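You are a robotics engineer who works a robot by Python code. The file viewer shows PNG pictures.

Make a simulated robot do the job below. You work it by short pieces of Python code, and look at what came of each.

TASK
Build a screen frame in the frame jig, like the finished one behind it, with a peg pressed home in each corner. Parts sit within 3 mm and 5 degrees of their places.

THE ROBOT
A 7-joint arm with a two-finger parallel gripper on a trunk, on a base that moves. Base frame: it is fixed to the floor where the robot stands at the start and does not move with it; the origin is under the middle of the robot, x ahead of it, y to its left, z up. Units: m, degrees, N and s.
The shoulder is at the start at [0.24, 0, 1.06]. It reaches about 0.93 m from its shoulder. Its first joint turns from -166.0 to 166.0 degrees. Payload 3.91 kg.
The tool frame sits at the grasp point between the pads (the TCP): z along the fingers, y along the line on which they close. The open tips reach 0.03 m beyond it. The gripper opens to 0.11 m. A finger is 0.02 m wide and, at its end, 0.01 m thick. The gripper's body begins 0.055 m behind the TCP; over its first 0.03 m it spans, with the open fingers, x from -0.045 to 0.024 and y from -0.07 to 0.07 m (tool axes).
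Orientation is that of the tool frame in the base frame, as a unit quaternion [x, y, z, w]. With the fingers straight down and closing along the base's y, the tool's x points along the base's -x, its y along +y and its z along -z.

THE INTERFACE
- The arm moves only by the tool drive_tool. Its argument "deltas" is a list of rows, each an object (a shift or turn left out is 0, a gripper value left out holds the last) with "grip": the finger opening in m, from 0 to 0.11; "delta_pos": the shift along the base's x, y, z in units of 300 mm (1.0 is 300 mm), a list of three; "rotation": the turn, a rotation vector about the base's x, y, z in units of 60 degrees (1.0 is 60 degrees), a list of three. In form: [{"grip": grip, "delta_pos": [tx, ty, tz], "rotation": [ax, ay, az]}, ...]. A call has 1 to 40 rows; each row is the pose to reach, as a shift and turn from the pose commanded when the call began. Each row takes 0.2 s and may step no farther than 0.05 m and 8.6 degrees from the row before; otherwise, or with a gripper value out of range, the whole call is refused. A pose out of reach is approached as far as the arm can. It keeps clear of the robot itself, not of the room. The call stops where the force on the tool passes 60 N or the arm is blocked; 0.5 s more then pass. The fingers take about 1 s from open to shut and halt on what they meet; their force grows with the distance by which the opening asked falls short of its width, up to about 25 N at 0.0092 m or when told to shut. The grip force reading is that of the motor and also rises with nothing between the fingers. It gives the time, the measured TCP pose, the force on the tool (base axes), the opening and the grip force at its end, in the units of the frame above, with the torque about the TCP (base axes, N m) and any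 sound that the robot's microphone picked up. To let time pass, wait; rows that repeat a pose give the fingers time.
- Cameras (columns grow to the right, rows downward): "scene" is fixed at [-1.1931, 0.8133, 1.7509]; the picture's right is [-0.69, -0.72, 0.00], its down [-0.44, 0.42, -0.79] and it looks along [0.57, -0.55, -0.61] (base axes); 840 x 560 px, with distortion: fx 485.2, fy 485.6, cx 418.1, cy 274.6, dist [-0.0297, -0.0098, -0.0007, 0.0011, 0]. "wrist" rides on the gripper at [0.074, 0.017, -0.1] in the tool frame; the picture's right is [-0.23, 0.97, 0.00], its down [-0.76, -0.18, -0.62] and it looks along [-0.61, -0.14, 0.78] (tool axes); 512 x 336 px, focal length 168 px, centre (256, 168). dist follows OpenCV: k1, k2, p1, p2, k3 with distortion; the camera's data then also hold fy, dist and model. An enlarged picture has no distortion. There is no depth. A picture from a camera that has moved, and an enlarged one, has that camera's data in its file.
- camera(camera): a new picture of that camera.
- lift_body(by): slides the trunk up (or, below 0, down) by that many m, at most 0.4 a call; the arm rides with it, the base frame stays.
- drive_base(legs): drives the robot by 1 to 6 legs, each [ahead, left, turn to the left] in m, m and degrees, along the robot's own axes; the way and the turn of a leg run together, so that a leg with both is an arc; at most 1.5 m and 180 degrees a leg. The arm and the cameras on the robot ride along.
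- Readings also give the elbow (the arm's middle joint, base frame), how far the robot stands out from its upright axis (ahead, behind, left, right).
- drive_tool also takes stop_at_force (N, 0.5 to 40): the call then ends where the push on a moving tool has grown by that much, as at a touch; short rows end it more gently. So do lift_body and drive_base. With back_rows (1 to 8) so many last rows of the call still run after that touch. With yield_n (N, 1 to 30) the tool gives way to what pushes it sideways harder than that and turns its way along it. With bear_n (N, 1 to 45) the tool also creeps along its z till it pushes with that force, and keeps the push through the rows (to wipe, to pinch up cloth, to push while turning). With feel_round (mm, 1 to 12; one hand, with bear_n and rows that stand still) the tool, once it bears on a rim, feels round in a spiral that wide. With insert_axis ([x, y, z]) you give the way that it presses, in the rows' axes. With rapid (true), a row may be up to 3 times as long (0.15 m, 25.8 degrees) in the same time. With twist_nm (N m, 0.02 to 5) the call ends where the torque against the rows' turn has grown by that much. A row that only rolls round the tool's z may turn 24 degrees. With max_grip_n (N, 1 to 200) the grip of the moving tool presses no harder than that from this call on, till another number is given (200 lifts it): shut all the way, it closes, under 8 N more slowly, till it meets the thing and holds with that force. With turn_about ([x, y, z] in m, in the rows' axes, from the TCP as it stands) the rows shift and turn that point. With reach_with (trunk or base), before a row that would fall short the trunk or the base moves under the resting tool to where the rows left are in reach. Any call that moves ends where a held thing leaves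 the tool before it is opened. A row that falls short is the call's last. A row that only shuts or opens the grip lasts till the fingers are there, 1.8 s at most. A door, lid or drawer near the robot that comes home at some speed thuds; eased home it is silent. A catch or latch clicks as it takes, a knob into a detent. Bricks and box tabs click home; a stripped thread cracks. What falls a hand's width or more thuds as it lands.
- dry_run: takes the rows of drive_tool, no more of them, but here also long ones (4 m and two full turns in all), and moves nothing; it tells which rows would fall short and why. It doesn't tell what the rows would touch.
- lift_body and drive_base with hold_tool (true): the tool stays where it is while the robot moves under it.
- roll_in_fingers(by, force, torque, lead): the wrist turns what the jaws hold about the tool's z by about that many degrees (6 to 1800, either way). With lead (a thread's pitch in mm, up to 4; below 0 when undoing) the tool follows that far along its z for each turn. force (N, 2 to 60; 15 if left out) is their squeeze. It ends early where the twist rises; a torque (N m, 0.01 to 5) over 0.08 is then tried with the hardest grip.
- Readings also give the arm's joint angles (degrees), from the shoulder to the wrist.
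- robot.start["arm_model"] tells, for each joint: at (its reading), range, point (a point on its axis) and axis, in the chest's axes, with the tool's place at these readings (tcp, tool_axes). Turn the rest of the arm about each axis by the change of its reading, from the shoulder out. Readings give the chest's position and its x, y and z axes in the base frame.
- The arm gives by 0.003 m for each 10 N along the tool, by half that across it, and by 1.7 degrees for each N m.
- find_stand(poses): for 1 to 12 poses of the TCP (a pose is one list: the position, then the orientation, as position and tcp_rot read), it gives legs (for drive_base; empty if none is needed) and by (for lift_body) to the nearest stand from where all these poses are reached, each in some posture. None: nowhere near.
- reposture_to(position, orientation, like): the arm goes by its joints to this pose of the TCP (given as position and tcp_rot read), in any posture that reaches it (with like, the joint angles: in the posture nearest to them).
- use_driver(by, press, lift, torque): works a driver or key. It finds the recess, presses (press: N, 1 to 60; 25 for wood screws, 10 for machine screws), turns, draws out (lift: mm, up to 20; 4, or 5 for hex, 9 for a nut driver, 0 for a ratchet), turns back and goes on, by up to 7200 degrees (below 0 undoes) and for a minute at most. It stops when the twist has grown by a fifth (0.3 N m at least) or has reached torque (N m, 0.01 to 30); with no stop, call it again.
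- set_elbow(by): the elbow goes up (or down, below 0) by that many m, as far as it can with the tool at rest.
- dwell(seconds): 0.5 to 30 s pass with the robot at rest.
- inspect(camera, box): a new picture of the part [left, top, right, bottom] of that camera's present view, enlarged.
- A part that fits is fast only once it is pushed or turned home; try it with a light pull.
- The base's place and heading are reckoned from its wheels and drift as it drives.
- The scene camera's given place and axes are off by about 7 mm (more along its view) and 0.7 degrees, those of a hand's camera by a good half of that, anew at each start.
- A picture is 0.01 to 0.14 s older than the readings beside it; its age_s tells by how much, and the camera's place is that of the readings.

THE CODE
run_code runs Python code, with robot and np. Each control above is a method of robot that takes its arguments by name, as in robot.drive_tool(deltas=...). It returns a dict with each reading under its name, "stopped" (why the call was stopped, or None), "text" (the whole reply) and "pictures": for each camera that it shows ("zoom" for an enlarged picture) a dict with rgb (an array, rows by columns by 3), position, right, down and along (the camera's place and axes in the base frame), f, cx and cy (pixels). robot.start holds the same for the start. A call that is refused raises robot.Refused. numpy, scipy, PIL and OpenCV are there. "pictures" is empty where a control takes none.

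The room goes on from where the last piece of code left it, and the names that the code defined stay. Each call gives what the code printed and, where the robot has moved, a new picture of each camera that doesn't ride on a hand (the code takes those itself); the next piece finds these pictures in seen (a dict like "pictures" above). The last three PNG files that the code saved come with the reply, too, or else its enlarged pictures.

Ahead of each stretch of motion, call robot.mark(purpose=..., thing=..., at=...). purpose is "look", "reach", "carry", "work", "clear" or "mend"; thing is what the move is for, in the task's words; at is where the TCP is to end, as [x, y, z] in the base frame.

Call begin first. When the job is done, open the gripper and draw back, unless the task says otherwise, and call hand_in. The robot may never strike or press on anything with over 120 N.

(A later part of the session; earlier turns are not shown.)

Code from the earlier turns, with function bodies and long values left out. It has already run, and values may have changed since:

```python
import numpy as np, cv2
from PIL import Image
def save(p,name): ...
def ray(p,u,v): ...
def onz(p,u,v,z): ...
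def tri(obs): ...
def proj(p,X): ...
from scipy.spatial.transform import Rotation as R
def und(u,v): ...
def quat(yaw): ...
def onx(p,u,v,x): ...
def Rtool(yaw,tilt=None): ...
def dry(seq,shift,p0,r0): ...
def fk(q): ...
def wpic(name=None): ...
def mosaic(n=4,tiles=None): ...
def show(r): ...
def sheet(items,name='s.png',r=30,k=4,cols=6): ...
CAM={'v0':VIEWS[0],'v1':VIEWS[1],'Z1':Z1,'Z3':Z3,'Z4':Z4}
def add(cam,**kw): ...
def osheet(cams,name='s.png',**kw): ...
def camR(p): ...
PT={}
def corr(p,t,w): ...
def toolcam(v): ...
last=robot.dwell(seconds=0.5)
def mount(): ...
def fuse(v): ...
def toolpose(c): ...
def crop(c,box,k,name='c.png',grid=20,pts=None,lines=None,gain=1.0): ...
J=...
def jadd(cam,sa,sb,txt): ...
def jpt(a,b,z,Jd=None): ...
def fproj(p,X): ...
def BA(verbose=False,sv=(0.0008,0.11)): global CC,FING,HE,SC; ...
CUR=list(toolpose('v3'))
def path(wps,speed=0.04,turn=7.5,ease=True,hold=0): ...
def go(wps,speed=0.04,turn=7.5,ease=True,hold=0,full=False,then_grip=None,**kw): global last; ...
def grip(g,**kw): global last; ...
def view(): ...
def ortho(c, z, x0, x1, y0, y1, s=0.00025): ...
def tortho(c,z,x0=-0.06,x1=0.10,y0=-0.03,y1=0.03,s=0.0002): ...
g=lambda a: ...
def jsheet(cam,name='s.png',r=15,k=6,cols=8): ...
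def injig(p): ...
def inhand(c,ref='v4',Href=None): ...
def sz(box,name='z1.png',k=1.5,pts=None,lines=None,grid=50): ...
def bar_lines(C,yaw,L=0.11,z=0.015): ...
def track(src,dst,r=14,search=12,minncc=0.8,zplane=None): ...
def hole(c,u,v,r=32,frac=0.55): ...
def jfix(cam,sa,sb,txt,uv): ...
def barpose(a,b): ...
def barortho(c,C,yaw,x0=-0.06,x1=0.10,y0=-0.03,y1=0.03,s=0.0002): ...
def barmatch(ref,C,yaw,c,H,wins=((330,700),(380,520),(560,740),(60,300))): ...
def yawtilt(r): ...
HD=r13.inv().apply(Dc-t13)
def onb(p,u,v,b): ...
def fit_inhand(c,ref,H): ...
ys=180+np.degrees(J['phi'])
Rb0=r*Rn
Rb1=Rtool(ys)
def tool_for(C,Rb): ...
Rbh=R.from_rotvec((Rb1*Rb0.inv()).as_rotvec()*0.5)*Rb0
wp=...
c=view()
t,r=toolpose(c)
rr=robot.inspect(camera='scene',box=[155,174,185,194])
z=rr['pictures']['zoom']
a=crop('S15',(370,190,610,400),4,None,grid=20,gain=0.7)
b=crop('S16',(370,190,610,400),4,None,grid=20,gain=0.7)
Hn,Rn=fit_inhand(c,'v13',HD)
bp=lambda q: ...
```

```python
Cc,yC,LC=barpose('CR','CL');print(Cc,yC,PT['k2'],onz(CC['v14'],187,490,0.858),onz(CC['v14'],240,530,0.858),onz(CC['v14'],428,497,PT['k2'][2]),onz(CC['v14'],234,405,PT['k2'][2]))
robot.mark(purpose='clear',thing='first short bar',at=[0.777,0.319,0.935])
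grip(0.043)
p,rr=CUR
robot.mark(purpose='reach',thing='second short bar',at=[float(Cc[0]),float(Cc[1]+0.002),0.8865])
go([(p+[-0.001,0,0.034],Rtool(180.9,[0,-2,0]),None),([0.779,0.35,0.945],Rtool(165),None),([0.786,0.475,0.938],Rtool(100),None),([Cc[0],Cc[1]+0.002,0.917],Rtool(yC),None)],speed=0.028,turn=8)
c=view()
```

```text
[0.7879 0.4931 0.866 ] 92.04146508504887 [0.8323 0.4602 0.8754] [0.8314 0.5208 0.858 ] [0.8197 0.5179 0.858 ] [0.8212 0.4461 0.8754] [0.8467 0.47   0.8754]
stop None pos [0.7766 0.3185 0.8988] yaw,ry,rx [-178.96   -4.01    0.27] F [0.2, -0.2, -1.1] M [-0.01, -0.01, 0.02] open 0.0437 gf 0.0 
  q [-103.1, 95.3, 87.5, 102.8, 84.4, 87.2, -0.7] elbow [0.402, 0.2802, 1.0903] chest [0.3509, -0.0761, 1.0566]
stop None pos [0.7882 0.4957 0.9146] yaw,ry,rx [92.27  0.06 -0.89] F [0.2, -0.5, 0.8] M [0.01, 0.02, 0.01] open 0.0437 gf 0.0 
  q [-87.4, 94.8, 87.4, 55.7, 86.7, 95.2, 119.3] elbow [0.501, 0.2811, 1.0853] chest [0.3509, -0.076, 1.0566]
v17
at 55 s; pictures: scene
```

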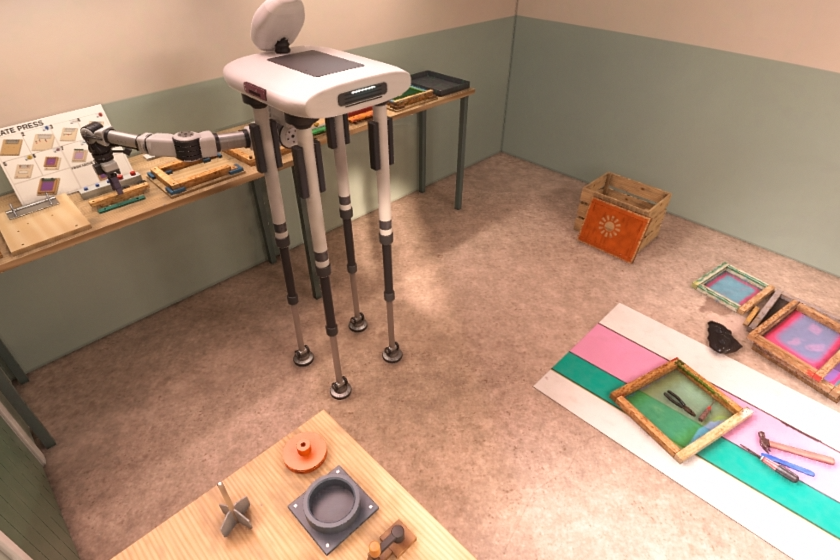

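View /workdir/runs/start0/view17.jpg

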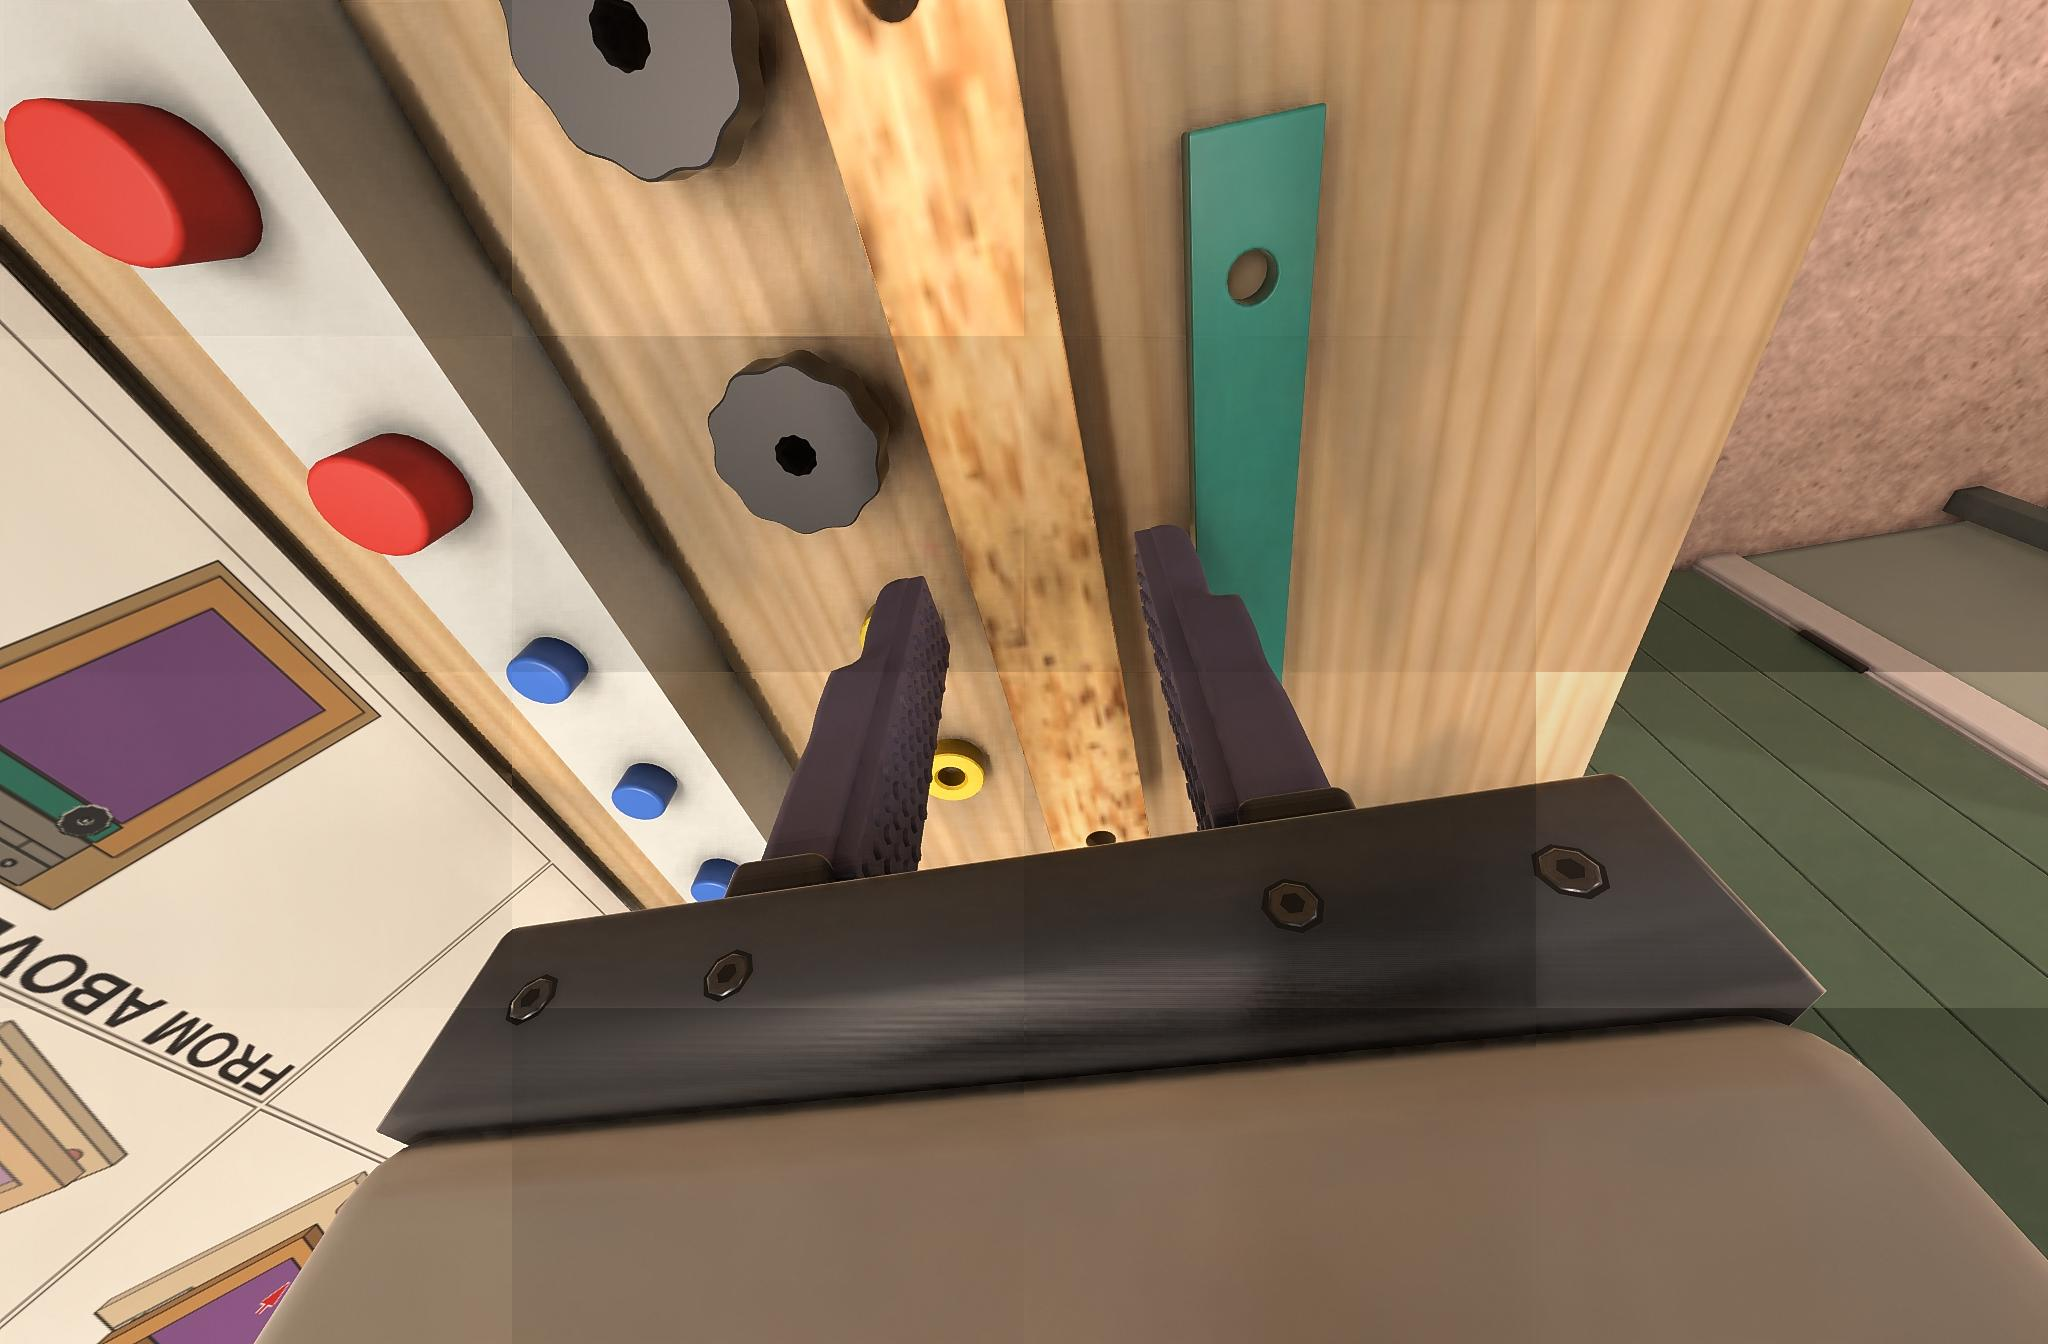

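```python
add('v17',k1=(620,34.5),k2=(796,456),t3=(1190,135),t4=(1326,103),CL=(1100.5,839))
BA()
t,r=toolpose('v17');print(t,yawtilt(r))
CUR[:]=[t,r];Cc,yC,LC=barpose('CR','CL')
go([([Cc[0],Cc[1]+0.001,0.8862],Rtool(yC),None)],speed=0.014)
assert not last['stopped'] and abs(last['wrist_force'][2])<3
grip(0.0)
c=view()
```

```text
cost 124.4 HE t(tool) mm [ 1.8089 -2.0416  3.3856] rot [ 0.2071  0.0234 -0.1282] finger [0.0098 0.0286 0.0007]
v16 [ 0.8 -0.4  0.1] [0.01 0.02 0.01]
v17 [-0.4  0.2  0.2] [-0.1  -0.    0.01]
jig {'cx': 0.7813, 'cy': 0.1924, 'phi': 0.0157, 'z0': 0.8636, 'Ai': 0.1106, 'Bi': 0.1405, 'w': 0.0139, 'h': 0.0128, 'c': 0.003, 'd': 0.0047, 'Ae0': 0.0657, 'Bs0': 0.0957, 'Ii': 0.0794, 'I0': 0.0701, 'I1': 0.1} phi deg 0.9 sd [0.3 0.4 0.9 1.9]
big res [('v0', 'blkNL', [2.1, -0.6]), ('v1', 'tRf', [0.6, -2.5]), ('v9', '-1,1:Ae0,Bi,0', [-2.1, -1.5]), ('v12', '1,1:Ii-w,I1,0', [2.1, 0.2])]
[0.7881 0.4957 0.9151] [92.26 -0.06 -0.77]
stop None pos [0.788  0.4941 0.8857] yaw,ry,rx [91.78  0.   -0.  ] F [0.0, 0.2, -0.6] M [-0.02, -0.02, -0.01] open 0.0437 gf 0.0 
  q [-88.4, 92.7, 88.8, 58.3, 88.3, 92.5, 118.4] elbow [0.4938, 0.2829, 1.076] chest [0.351, -0.076, 1.0566]
stop None pos [0.788  0.4931 0.8863] yaw,ry,rx [91.86 -0.32  0.17] F [-0.2, 0.0, 0.2] M [-0.06, 0.04, 0.04] open 0.0294 gf 24.8 
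  q [-88.8, 92.7, 88.7, 58.8, 88.3, 92.2, 118.2] elbow [0.4928, 0.2837, 1.0732] chest [0.351, -0.076, 1.0566]
v18
at 57 s; pictures: scene
```

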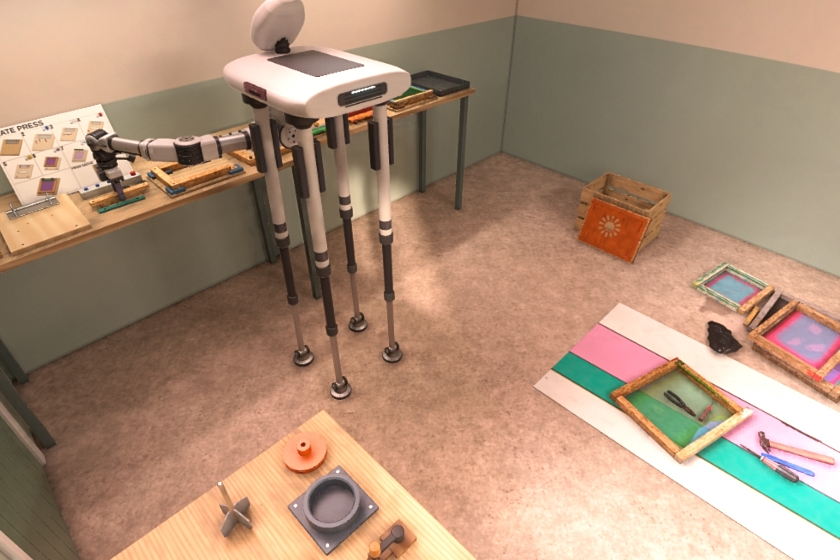

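View /workdir/runs/start0/view18.jpg

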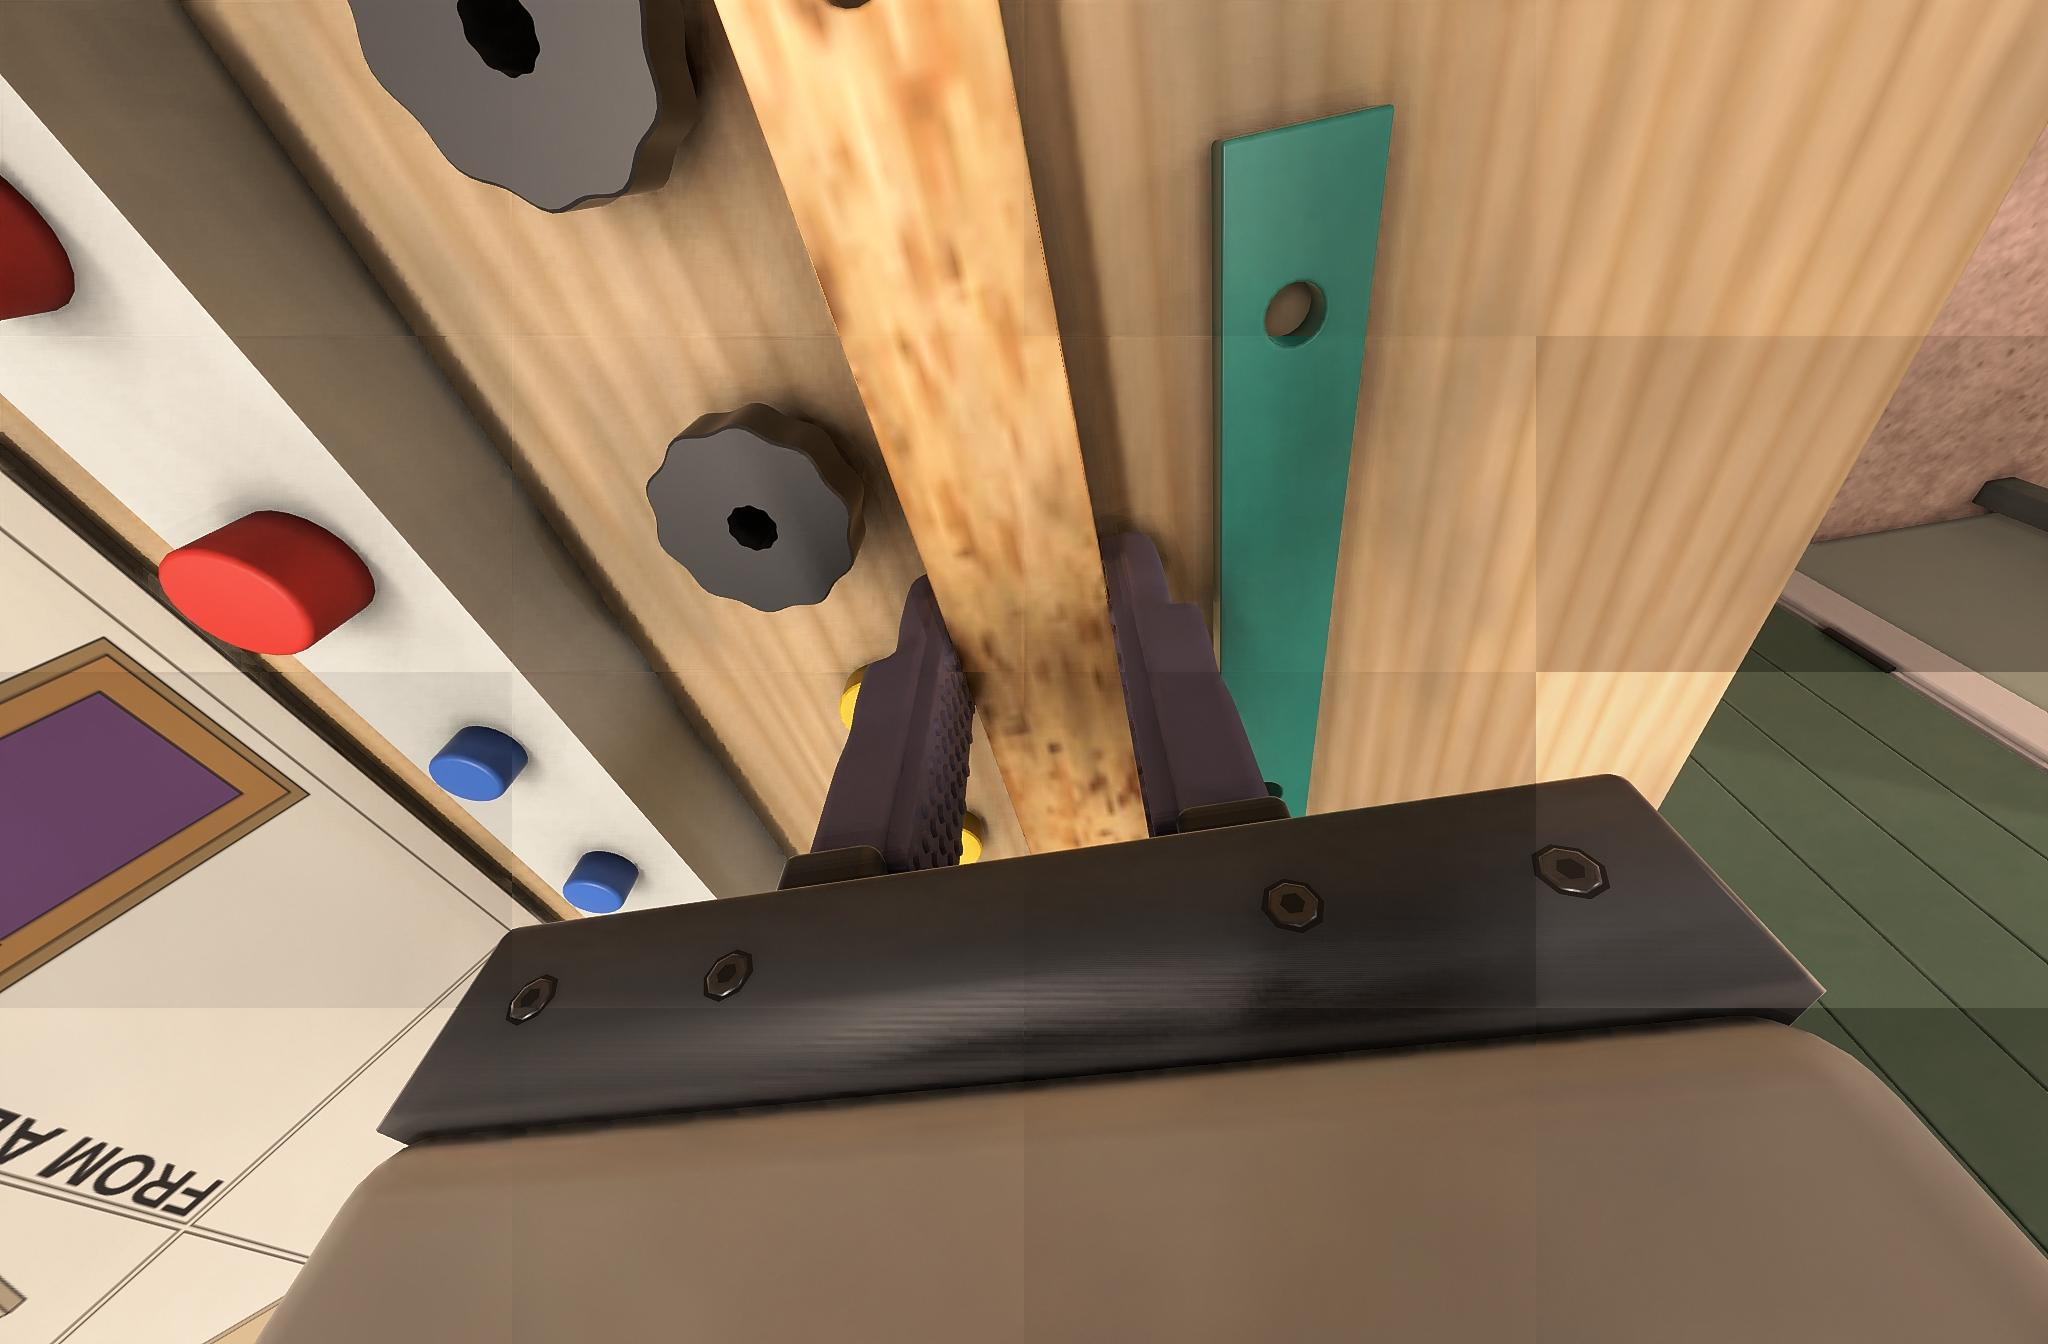

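```python
add('v18',k2=(752,528),t3=(1223,143),t4=(1394,105))
BA()
t,r=toolpose('v18');print(t,yawtilt(r))
Cc,yC,LC=barpose('CR','CL');HC=r.inv().apply(Cc-t);print('HC',HC)
barmatch('v17',Cc,yC,'v18',HC)
RC=r.inv()*Rtool(yC);print(RC.as_rotvec(degrees=True))
HC[1]=0.0002
CUR[:]=[t,r]
ys=180+np.degrees(J['phi'])
seat=jpt(-0.0003,-0.1252,0.015)-Rtool(ys).apply(HC);print('seat',seat)
wp=[(t+[0,0,0.036],r,None),([0.783,0.45,0.944],Rtool(103),None),([0.781,0.12,0.945],Rtool(174),None),(seat+[0,0,0.038],Rtool(ys),None),(seat+[0,0,0.019],Rtool(ys),None)]
rows=path(wp,0.026,7);txt=robot.dry_run(deltas=rows)['text'];print(len(rows),txt);assert 'every row' in txt
for row in rows[:4]+rows[-6:]: print(t+np.array(row['delta_pos'])*0.3,round(row['rotation'][2]*60,1))
robot.mark(purpose='carry',thing='second short bar onto the right laps',at=[float(a) for a in seat])
go(wp,speed=0.026,turn=7,hold=1)
c=view()
```

```text
cost 126.1 HE t(tool) mm [ 1.8099 -2.0429  3.3931] rot [ 0.2061  0.0245 -0.1284] finger [0.0098 0.0286 0.0007]
v17 [-0.4  0.2  0.2] [-0.1  -0.01  0.01]
v18 [ 0.  -0.3  0.5] [ 0.01  0.03 -0.01]
jig {'cx': 0.7813, 'cy': 0.1924, 'phi': 0.0157, 'z0': 0.8637, 'Ai': 0.1106, 'Bi': 0.1405, 'w': 0.0139, 'h': 0.0128, 'c': 0.003, 'd': 0.0047, 'Ae0': 0.0657, 'Bs0': 0.0957, 'Ii': 0.0794, 'I0': 0.0701, 'I1': 0.1} phi deg 0.9 sd [0.3 0.3 0.9 1.9]
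big res [('v0', 'blkNL', [2.1, -0.6]), ('v1', 'tRf', [0.6, -2.5]), ('v9', '-1,1:Ae0,Bi,0', [-2.1, -1.5]), ('v12', '1,1:Ii-w,I1,0', [2.1, 0.2])]
[0.7876 0.4935 0.8864] [91.9  -0.26  0.11]
HC [ 0.0006 -0.0002  0.0204]
330 700 0.93 centre at tool x,y 0.0004 0.0
380 520 0.97 centre at tool x,y 0.0004 0.0
560 740 0.99 centre at tool x,y 0.0004 0.0
60 300 0.82 centre at tool x,y 0.0006 0.0002
[-0.2633  0.1053 -0.0984]
seat [0.7824 0.0674 0.899 ]
21 every row is in reach
[0.7876 0.4935 0.8989] 0.0
[0.7876 0.4934 0.9238] 0.0
[0.785  0.4741 0.9384] 5.1
[0.783 0.45  0.944] 11.1
[0.781  0.1504 0.945 ] 77.1
[0.781  0.1254 0.945 ] 81.3
[0.7813 0.1005 0.9442] 84.8
[0.7821 0.0758 0.9411] 88.0
[0.7824 0.0674 0.9268] 89.0
[0.7824 0.0674 0.918 ] 89.0
stop None pos [0.7844 0.0708 0.922 ] yaw,ry,rx [-178.74   -0.34    0.35] F [-1.5, 2.7, 10.1] M [0.24, -0.15, 0.16] open 0.0297 gf 24.6 
  q [-90.0, 104.9, 85.0, 130.0, 76.0, 84.3, -41.1] elbow [0.4841, 0.2703, 1.1518] chest [0.3511, -0.076, 1.0572]
v19
at 62 s; pictures: scene
```

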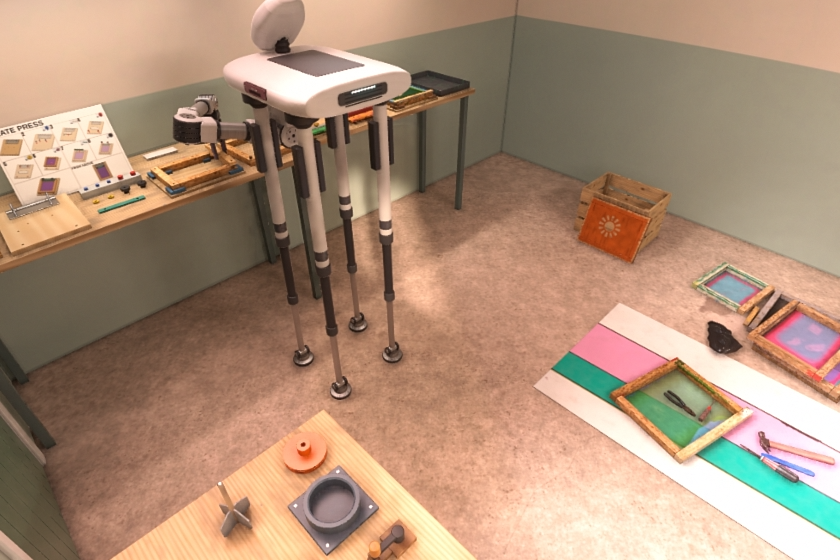

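View /workdir/runs/start0/view19.jpg

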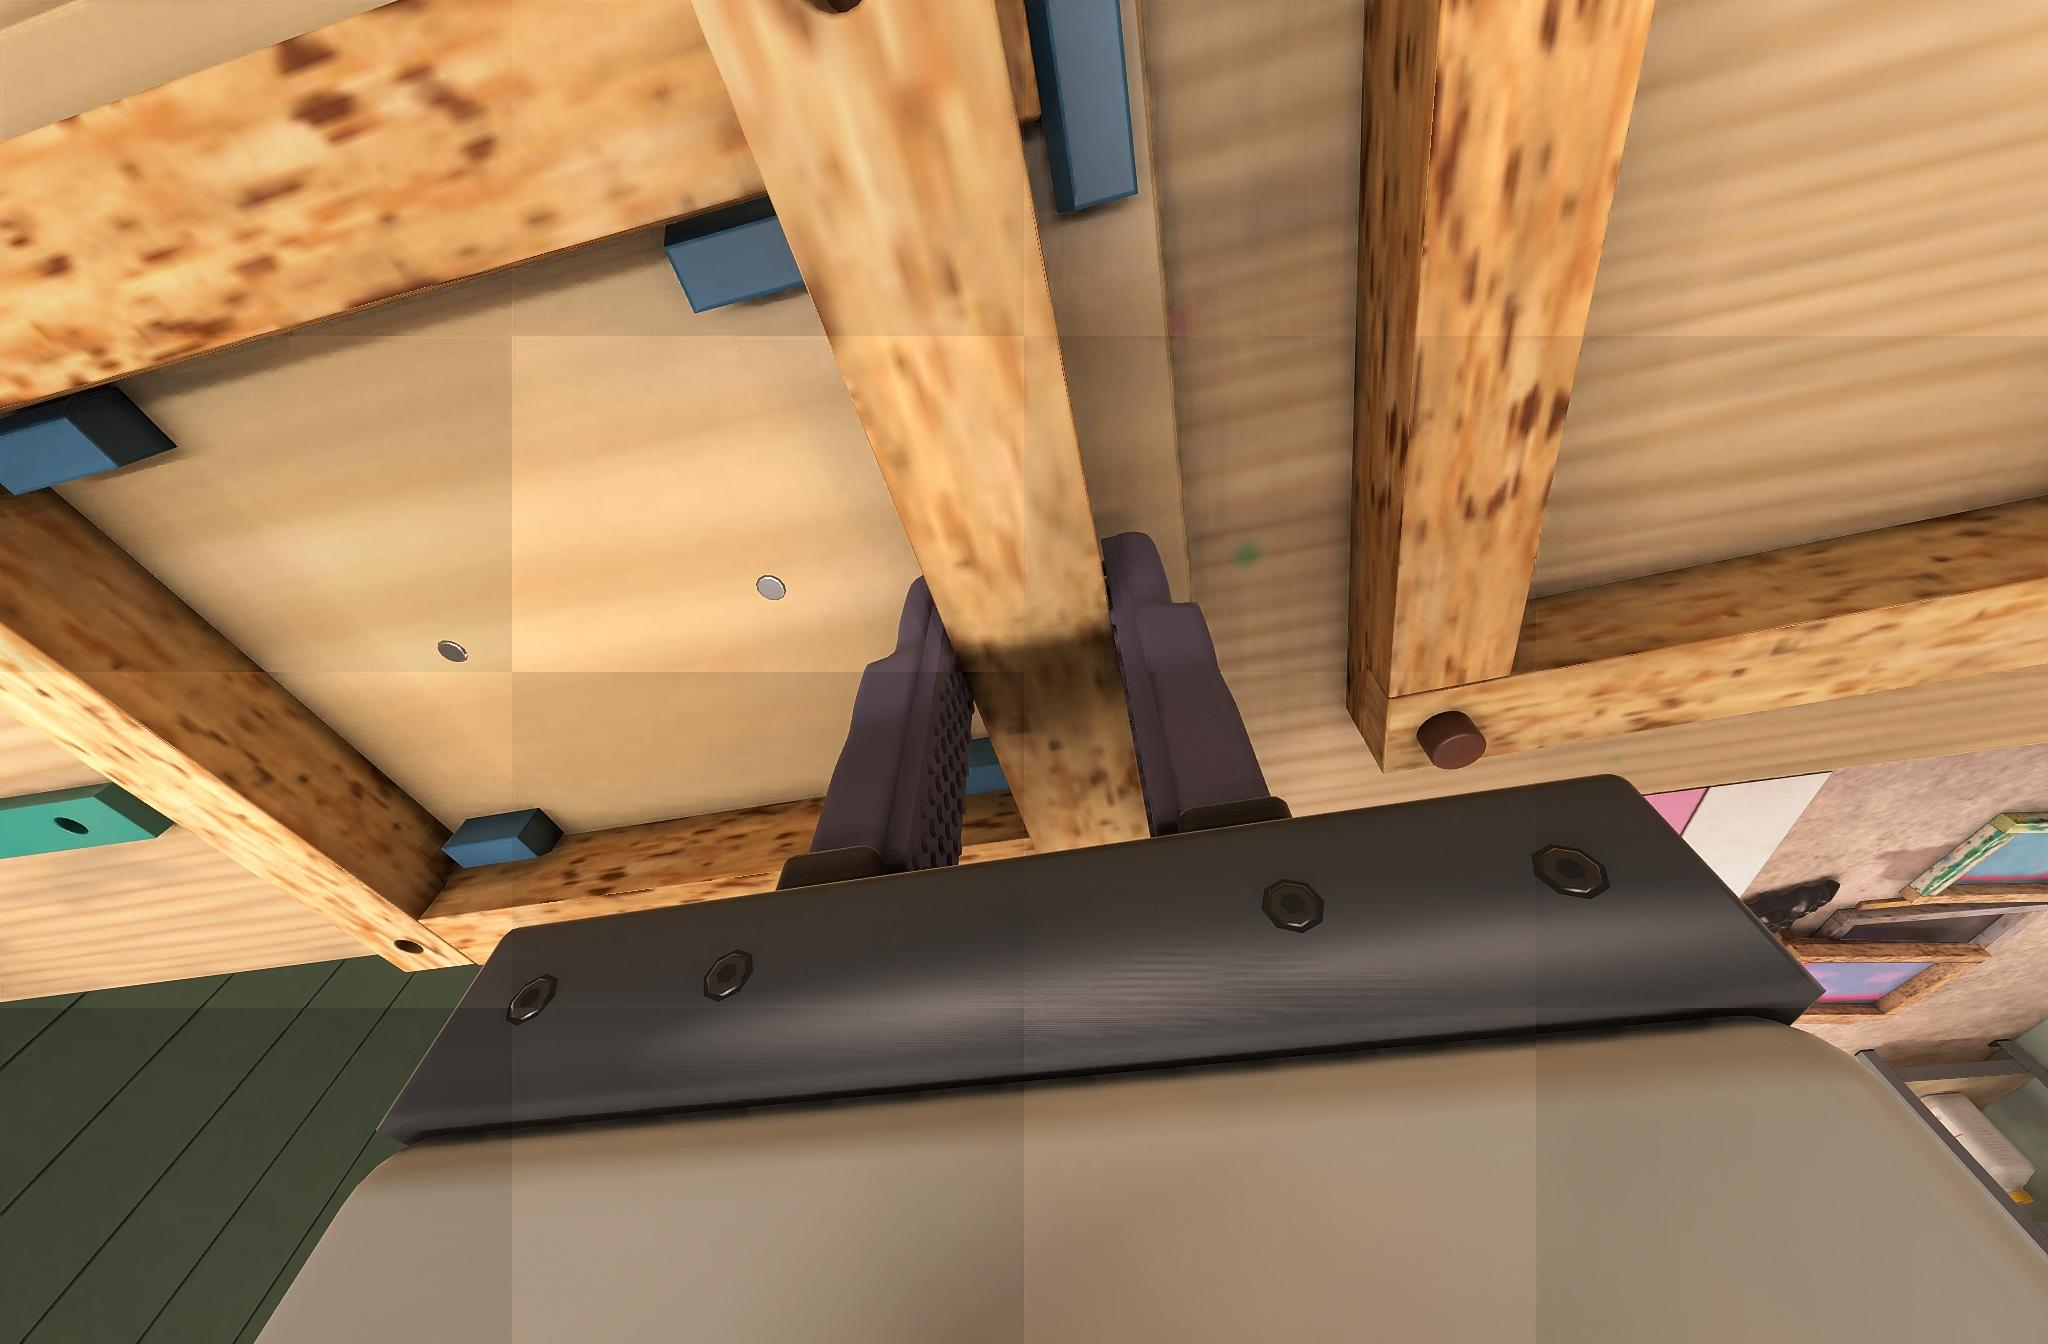

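```python
add('v19',sR=(771,587.5),sL=(452.5,651),fNL=(1459,751))
jadd('v19',1,-1,"Ae0,Bi+w,h:1138,194;Ae0,Bi+c,h:1073,211;Ii-w,I0,h:695,313;Ii-c,I0,h:664,247")
jadd('v19',1,1,"Ii-w,I0,0:177,447;Ii-w,I0,h:120,467;Ii-w,I1,h:16,495")
jadd('v19',-1,1,"Ii-w,I0,0:539,808;Ii,I0,0:564,833;Ii-w,I1,0:465,819;Ii-w,I1,h:442,849;Ii-c,I1,h:464,867")
BA()
t,r=toolpose('v19');print(t,yawtilt(r))
Hn,Rn=fit_inhand('v19','v18',HC);Rn=Rn*RC
bp=lambda q:injig(t+r.apply(Hn+Rn.apply(q)))
print('centre',bp([0,0,0]),'near notch bottom',bp([-0.0793,0,0.015]),'near tip under',bp([-0.11,0,0]),'far notch bottom',bp([0.0793,0,0.015]),'far notch top',bp([0.0793,0,0]))
c=CC['v19'];z0=J['z0']
for n,u,v,z in [('B inner top',755,193,.03),('B inner top',400,295,.03),('B inner top',0,408,.03),('B outer top',400,0,.03),('B outer top',0,143,.03),('A inner top',420,918,.03),('A inner top',650,889,.03),('A inner top',1000,845,.03),('hole NL',408,946,.03),('B lap',1040,118,.015)]: print(n,injig(onz(c,u,v,z0+z)))
sz([185,135,265,189],pts=[t+r.apply(Hn+Rn.apply([s*0.095,0,-0.015])) for s in(1,-1)])
```

```text
cost 132.1 HE t(tool) mm [ 1.7495 -2.0557  3.4158] rot [ 0.215  0.027 -0.122] finger [0.0098 0.0286 0.0007]
v18 [ 0.  -0.3  0.5] [ 0.01  0.04 -0.01]
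v19 [ 0.5 -0.5  0.2] [0.03 0.03 0.01]
jig {'cx': 0.7813, 'cy': 0.1925, 'phi': 0.0156, 'z0': 0.8637, 'Ai': 0.1106, 'Bi': 0.1405, 'w': 0.0139, 'h': 0.0128, 'c': 0.003, 'd': 0.0047, 'Ae0': 0.0657, 'Bs0': 0.0957, 'Ii': 0.0794, 'I0': 0.0701, 'I1': 0.1} phi deg 0.9 sd [0.2 0.3 0.8 1.9]
big res [('v0', 'blkNL', [2.1, -0.7]), ('v1', 'tRf', [0.5, -2.5]), ('v9', '-1,1:Ae0,Bi,0', [-2.1, -1.5]), ('v12', '1,1:Ii-w,I1,0', [2.1, 0.1])]
[0.7839 0.0694 0.9223] [181.29  -0.41   0.39]
ncc 0.87 pitch,dx,dz,dy,yaw [ 4.14  0.23 -0.3  -0.01 -0.2 ]
centre [ 0.0017 -0.1231  0.0385] near notch bottom [-0.0761 -0.124   0.0171] near tip under [-0.1079 -0.1244  0.0295] far notch bottom [ 0.082  -0.1222  0.03  ] far notch top [ 0.0807 -0.1222  0.045 ]
B inner top [ 0.0797 -0.0957  0.03  ]
B inner top [ 0.0799 -0.0316  0.03  ]
B inner top [0.0804 0.0551 0.03  ]
B outer top [ 0.1096 -0.0588  0.03  ]
B outer top [0.1098 0.0113 0.03  ]
A inner top [-0.0792  0.1063  0.03  ]
A inner top [-0.0802  0.0206  0.03  ]
A inner top [-0.0816 -0.0944  0.03  ]
hole NL [-0.0934  0.1241  0.03  ]
B lap [ 0.0792 -0.1402  0.015 ]
at 62 s; pictures: z1.png
```

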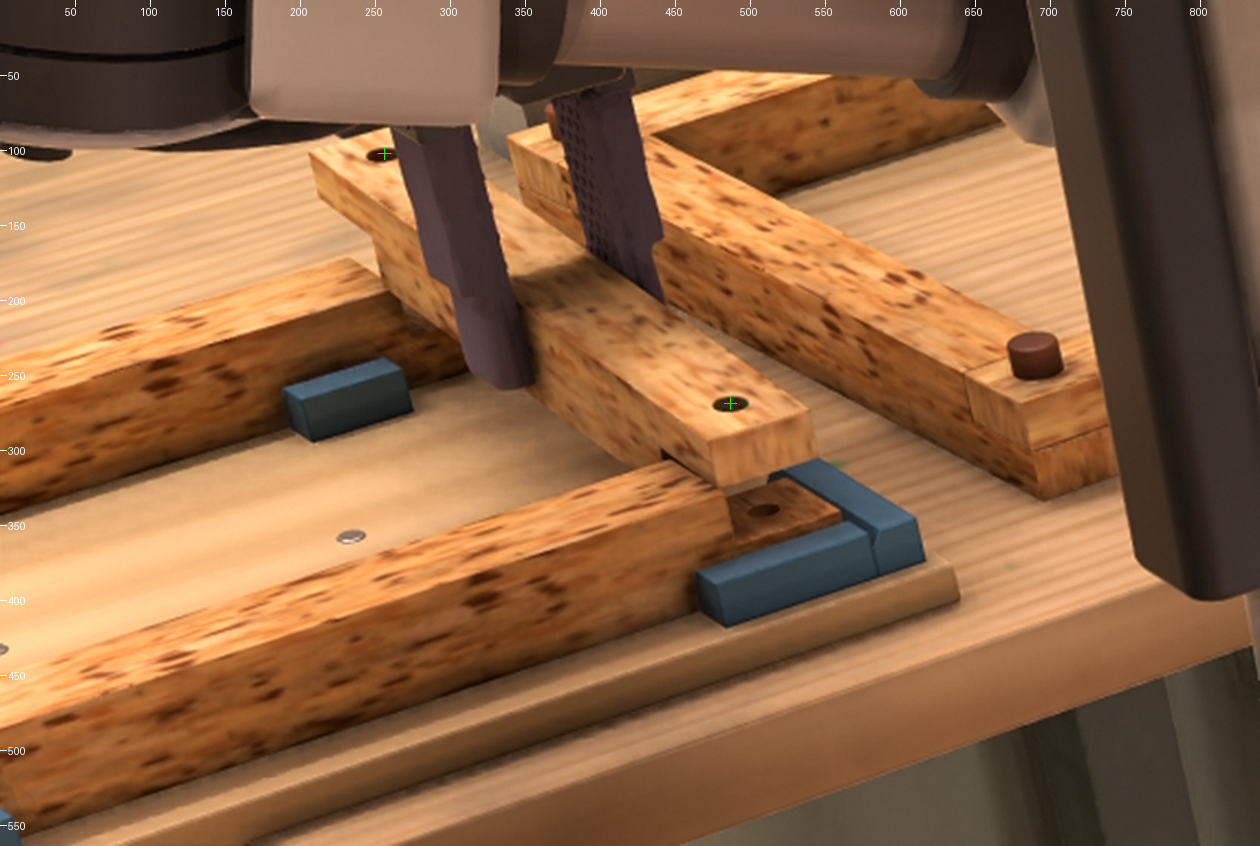

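```python
F=np.array(last['wrist_force'])+[0,0,1.0];M=np.array(last['moment'])
CUR[:]=[t-F*[0.00015,0.00015,0.0003],R.from_rotvec(-M*1.7,degrees=True)*r]
print(CUR[0],yawtilt(CUR[1]))
ys=180+np.degrees(J['phi'])
def barR(pitch): return Rtool(ys)*R.from_euler('y',pitch,degrees=True)
print((Rtool(ys).inv()*CUR[1]*Rn).as_rotvec(degrees=True))
p0_=(Rtool(ys).inv()*CUR[1]*Rn).as_rotvec(degrees=True)[1]
wp=[tool_for(jpt(0.0012,-0.1235,0.040),barR(p0_)),tool_for(jpt(0.001,-0.1265,0.0395),barR(p0_)),tool_for(jpt(0.0005,-0.126,0.031),barR(p0_)),tool_for(jpt(-0.002,-0.1256,0.030),barR(p0_))]
for w in wp: print(w[0],yawtilt(w[1]))
robot.mark(purpose='mend',thing='second short bar caught on the far long bar: seat it',at=[0.782,0.0674,0.899])
go(wp,speed=0.0025,turn=1.0,hold=1,stop_at_force=25)
c=view();track('v19',c,minncc=0.88,search=14);BA()
t,r=toolpose(c);print(t,yawtilt(r))
Hn,Rn=fit_inhand(c,'v18',HC);Rn=Rn*RC
print('centre',bp([0,0,0]),'near notch bottom',bp([-0.0793,0,0.015]),'near tip under',bp([-0.11,0,0]),'far notch bottom',bp([0.0793,0,0.015]),'far notch top',bp([0.0793,0,0]))
sz([185,135,265,189],pts=[t+r.apply(Hn+Rn.apply([s*0.095,0,-0.015])) for s in(1,-1)])
```

```text
[0.7842 0.069  0.9189] [181.02  -0.16  -0.02]
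[-0.2766  4.4085 -0.4118]
[0.7835 0.0691 0.9238] [180.62  -0.16   0.27]
[0.7834 0.0661 0.9233] [180.62  -0.16   0.27]
[0.7829 0.0666 0.9148] [180.62  -0.16   0.27]
[0.7804 0.067  0.9138] [180.62  -0.16   0.27]
stop None pos [0.7806 0.0661 0.9142] yaw,ry,rx [-179.43   -0.23    0.12] F [7.4, -0.2, 2.6] M [-0.03, -0.04, 0.04] open 0.0293 gf 25.2 
  q [-90.2, 104.4, 85.7, 130.9, 76.5, 83.7, -40.9] elbow [0.4857, 0.2754, 1.1483] chest [0.3525, -0.0765, 1.0564]
v20
tracked 12 of 15
cost 137.5 HE t(tool) mm [ 1.7703 -2.0584  3.3961] rot [ 0.212   0.0295 -0.1156] finger [0.0098 0.0286 0.0007]
v19 [ 0.5 -0.5  0.2] [ 0.03  0.02 -0.  ]
v20 [ 0.  -0.3 -0.1] [-0.05  0.02  0.06]
jig {'cx': 0.7813, 'cy': 0.1925, 'phi': 0.0156, 'z0': 0.8637, 'Ai': 0.1106, 'Bi': 0.1405, 'w': 0.0139, 'h': 0.0128, 'c': 0.003, 'd': 0.0047, 'Ae0': 0.0657, 'Bs0': 0.0957, 'Ii': 0.0794, 'I0': 0.0701, 'I1': 0.1} phi deg 0.89 sd [0.2 0.3 0.8 1.9]
big res [('v0', 'blkNL', [2.1, -0.7]), ('v1', 'tRf', [0.5, -2.5]), ('v9', '-1,1:Ae0,Bi,0', [-2.1, -1.4]), ('v12', '1,1:Ii-w,I1,0', [2.1, 0.1])]
[0.7806 0.0661 0.9144] [180.55  -0.17   0.07]
ncc 0.86 pitch,dx,dz,dy,yaw [ 4.2   0.3  -0.38 -0.01 -0.17]
centre [-0.0017 -0.1266  0.0307] near notch bottom [-0.0796 -0.1265  0.0095] near tip under [-0.1114 -0.1264  0.0221] far notch bottom [ 0.0785 -0.1267  0.0219] far notch top [ 0.0773 -0.1267  0.0369]
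at 64 s; pictures: scene, z1.png
```

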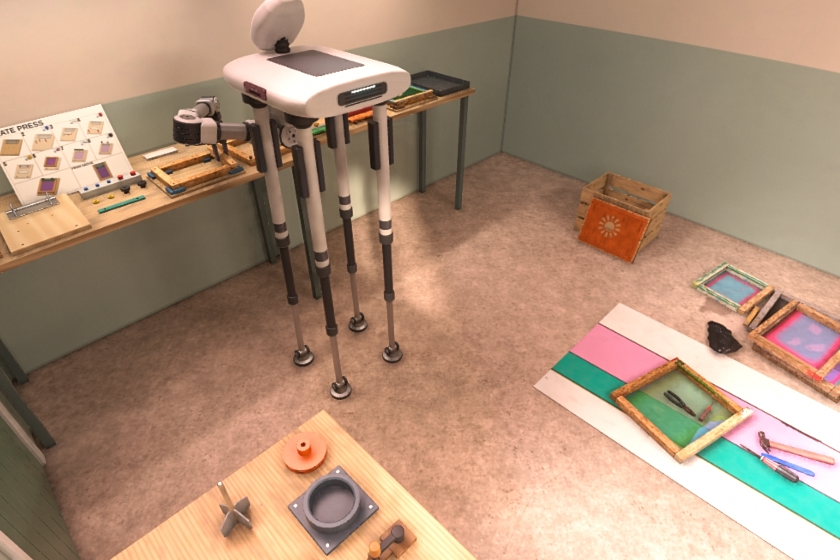

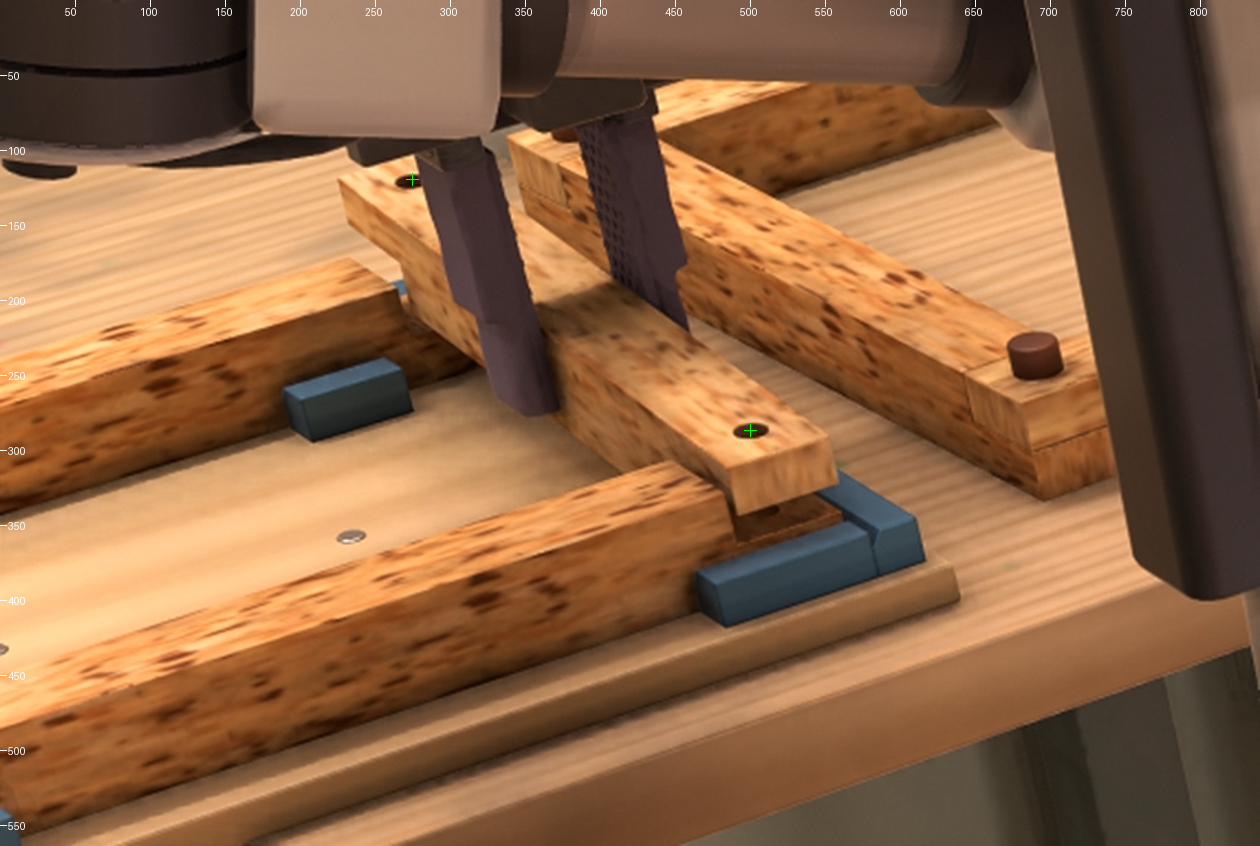

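```python
F=np.array(last['wrist_force'])+[0,0,1.0];M=np.array(last['moment'])
CUR[:]=[t-F*[0.00015,0.00015,0.0003],R.from_rotvec(-M*1.7,degrees=True)*r]
p0_=(Rtool(ys).inv()*CUR[1]*Rn).as_rotvec(degrees=True)[1];print(p0_)
wp=[tool_for(jpt(-0.0019,-0.1254,0.027),barR(p0_*0.62)),tool_for(jpt(-0.0016,-0.1251,0.0215),barR(p0_*0.2)),tool_for(jpt(-0.0008,-0.125,0.015),barR(0)),tool_for(jpt(-0.0008,-0.125,0.013),barR(0))]
for w in wp: print(w[0],yawtilt(w[1]))
go(wp,speed=0.002,turn=0.9,stop_at_force=14)
sz([185,135,265,189],pts=[jpt(-0.0956,-0.125,0.03),jpt(0.0944,-0.125,0.03)])
```

```text
4.412013926820924
[0.781  0.0672 0.9108] [180.64   1.57   0.25]
[0.7819 0.0675 0.9053] [180.63   3.43   0.22]
[0.783  0.0676 0.8988] [180.63   4.31   0.2 ]
[0.783  0.0676 0.8968] [180.63   4.31   0.2 ]
stop stopped in row 10: the force on the tool changed by as much as was asked; the commanded pose now lies on the row's line, as far along as the tool got pos [0.7825 0.0675 0.9069] yaw,ry,rx [-179.22    3.79    0.55] F [-0.6, 0.3, 1.0] M [0.05, -0.24, 0.0] open 0.0295 gf 25.4 
  q [-87.5, 104.8, 87.9, 128.3, 74.9, 85.7, -40.7] elbow [0.5039, 0.27, 1.1491] chest [0.3504, -0.0766, 1.0579]
t: 66.2
position: [0.7825, 0.0675, 0.9069]
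tcp_rot: [0.999, 0.007, -0.033, -0.005]
wrist_force: [-0.6, 0.3, 1.0]
moment: [0.05, -0.24, 0.0]
opening: 0.0295
grip_force: 25.4
joint angles: [-87.5, 104.8, 87.9, 128.3, 74.9, 85.7, -40.7]
elbow: [0.5039, 0.27, 1.1491]
joints allow a turn about the tool's z of: [210.0, -70.0]
trunk travel left (down, up): [-0.572, 0.11]
robot x, y, heading: [0.2108, -0.0788, 0.3]
stands out: [0.68, 0.34, 0.421, 0.34]
chest position: [0.3504, -0.0766, 1.0579]
chest axes: [[1.0, 0.0035, 0.0002], [-0.0035, 1.0, 0.0001], [-0.0002, -0.0001, 1.0]]
stopped in row 10: the force on the tool changed by as much as was asked; the commanded pose now lies on the row's line, as far along as the tool got
at 66 s; pictures: scene, z1.png
```

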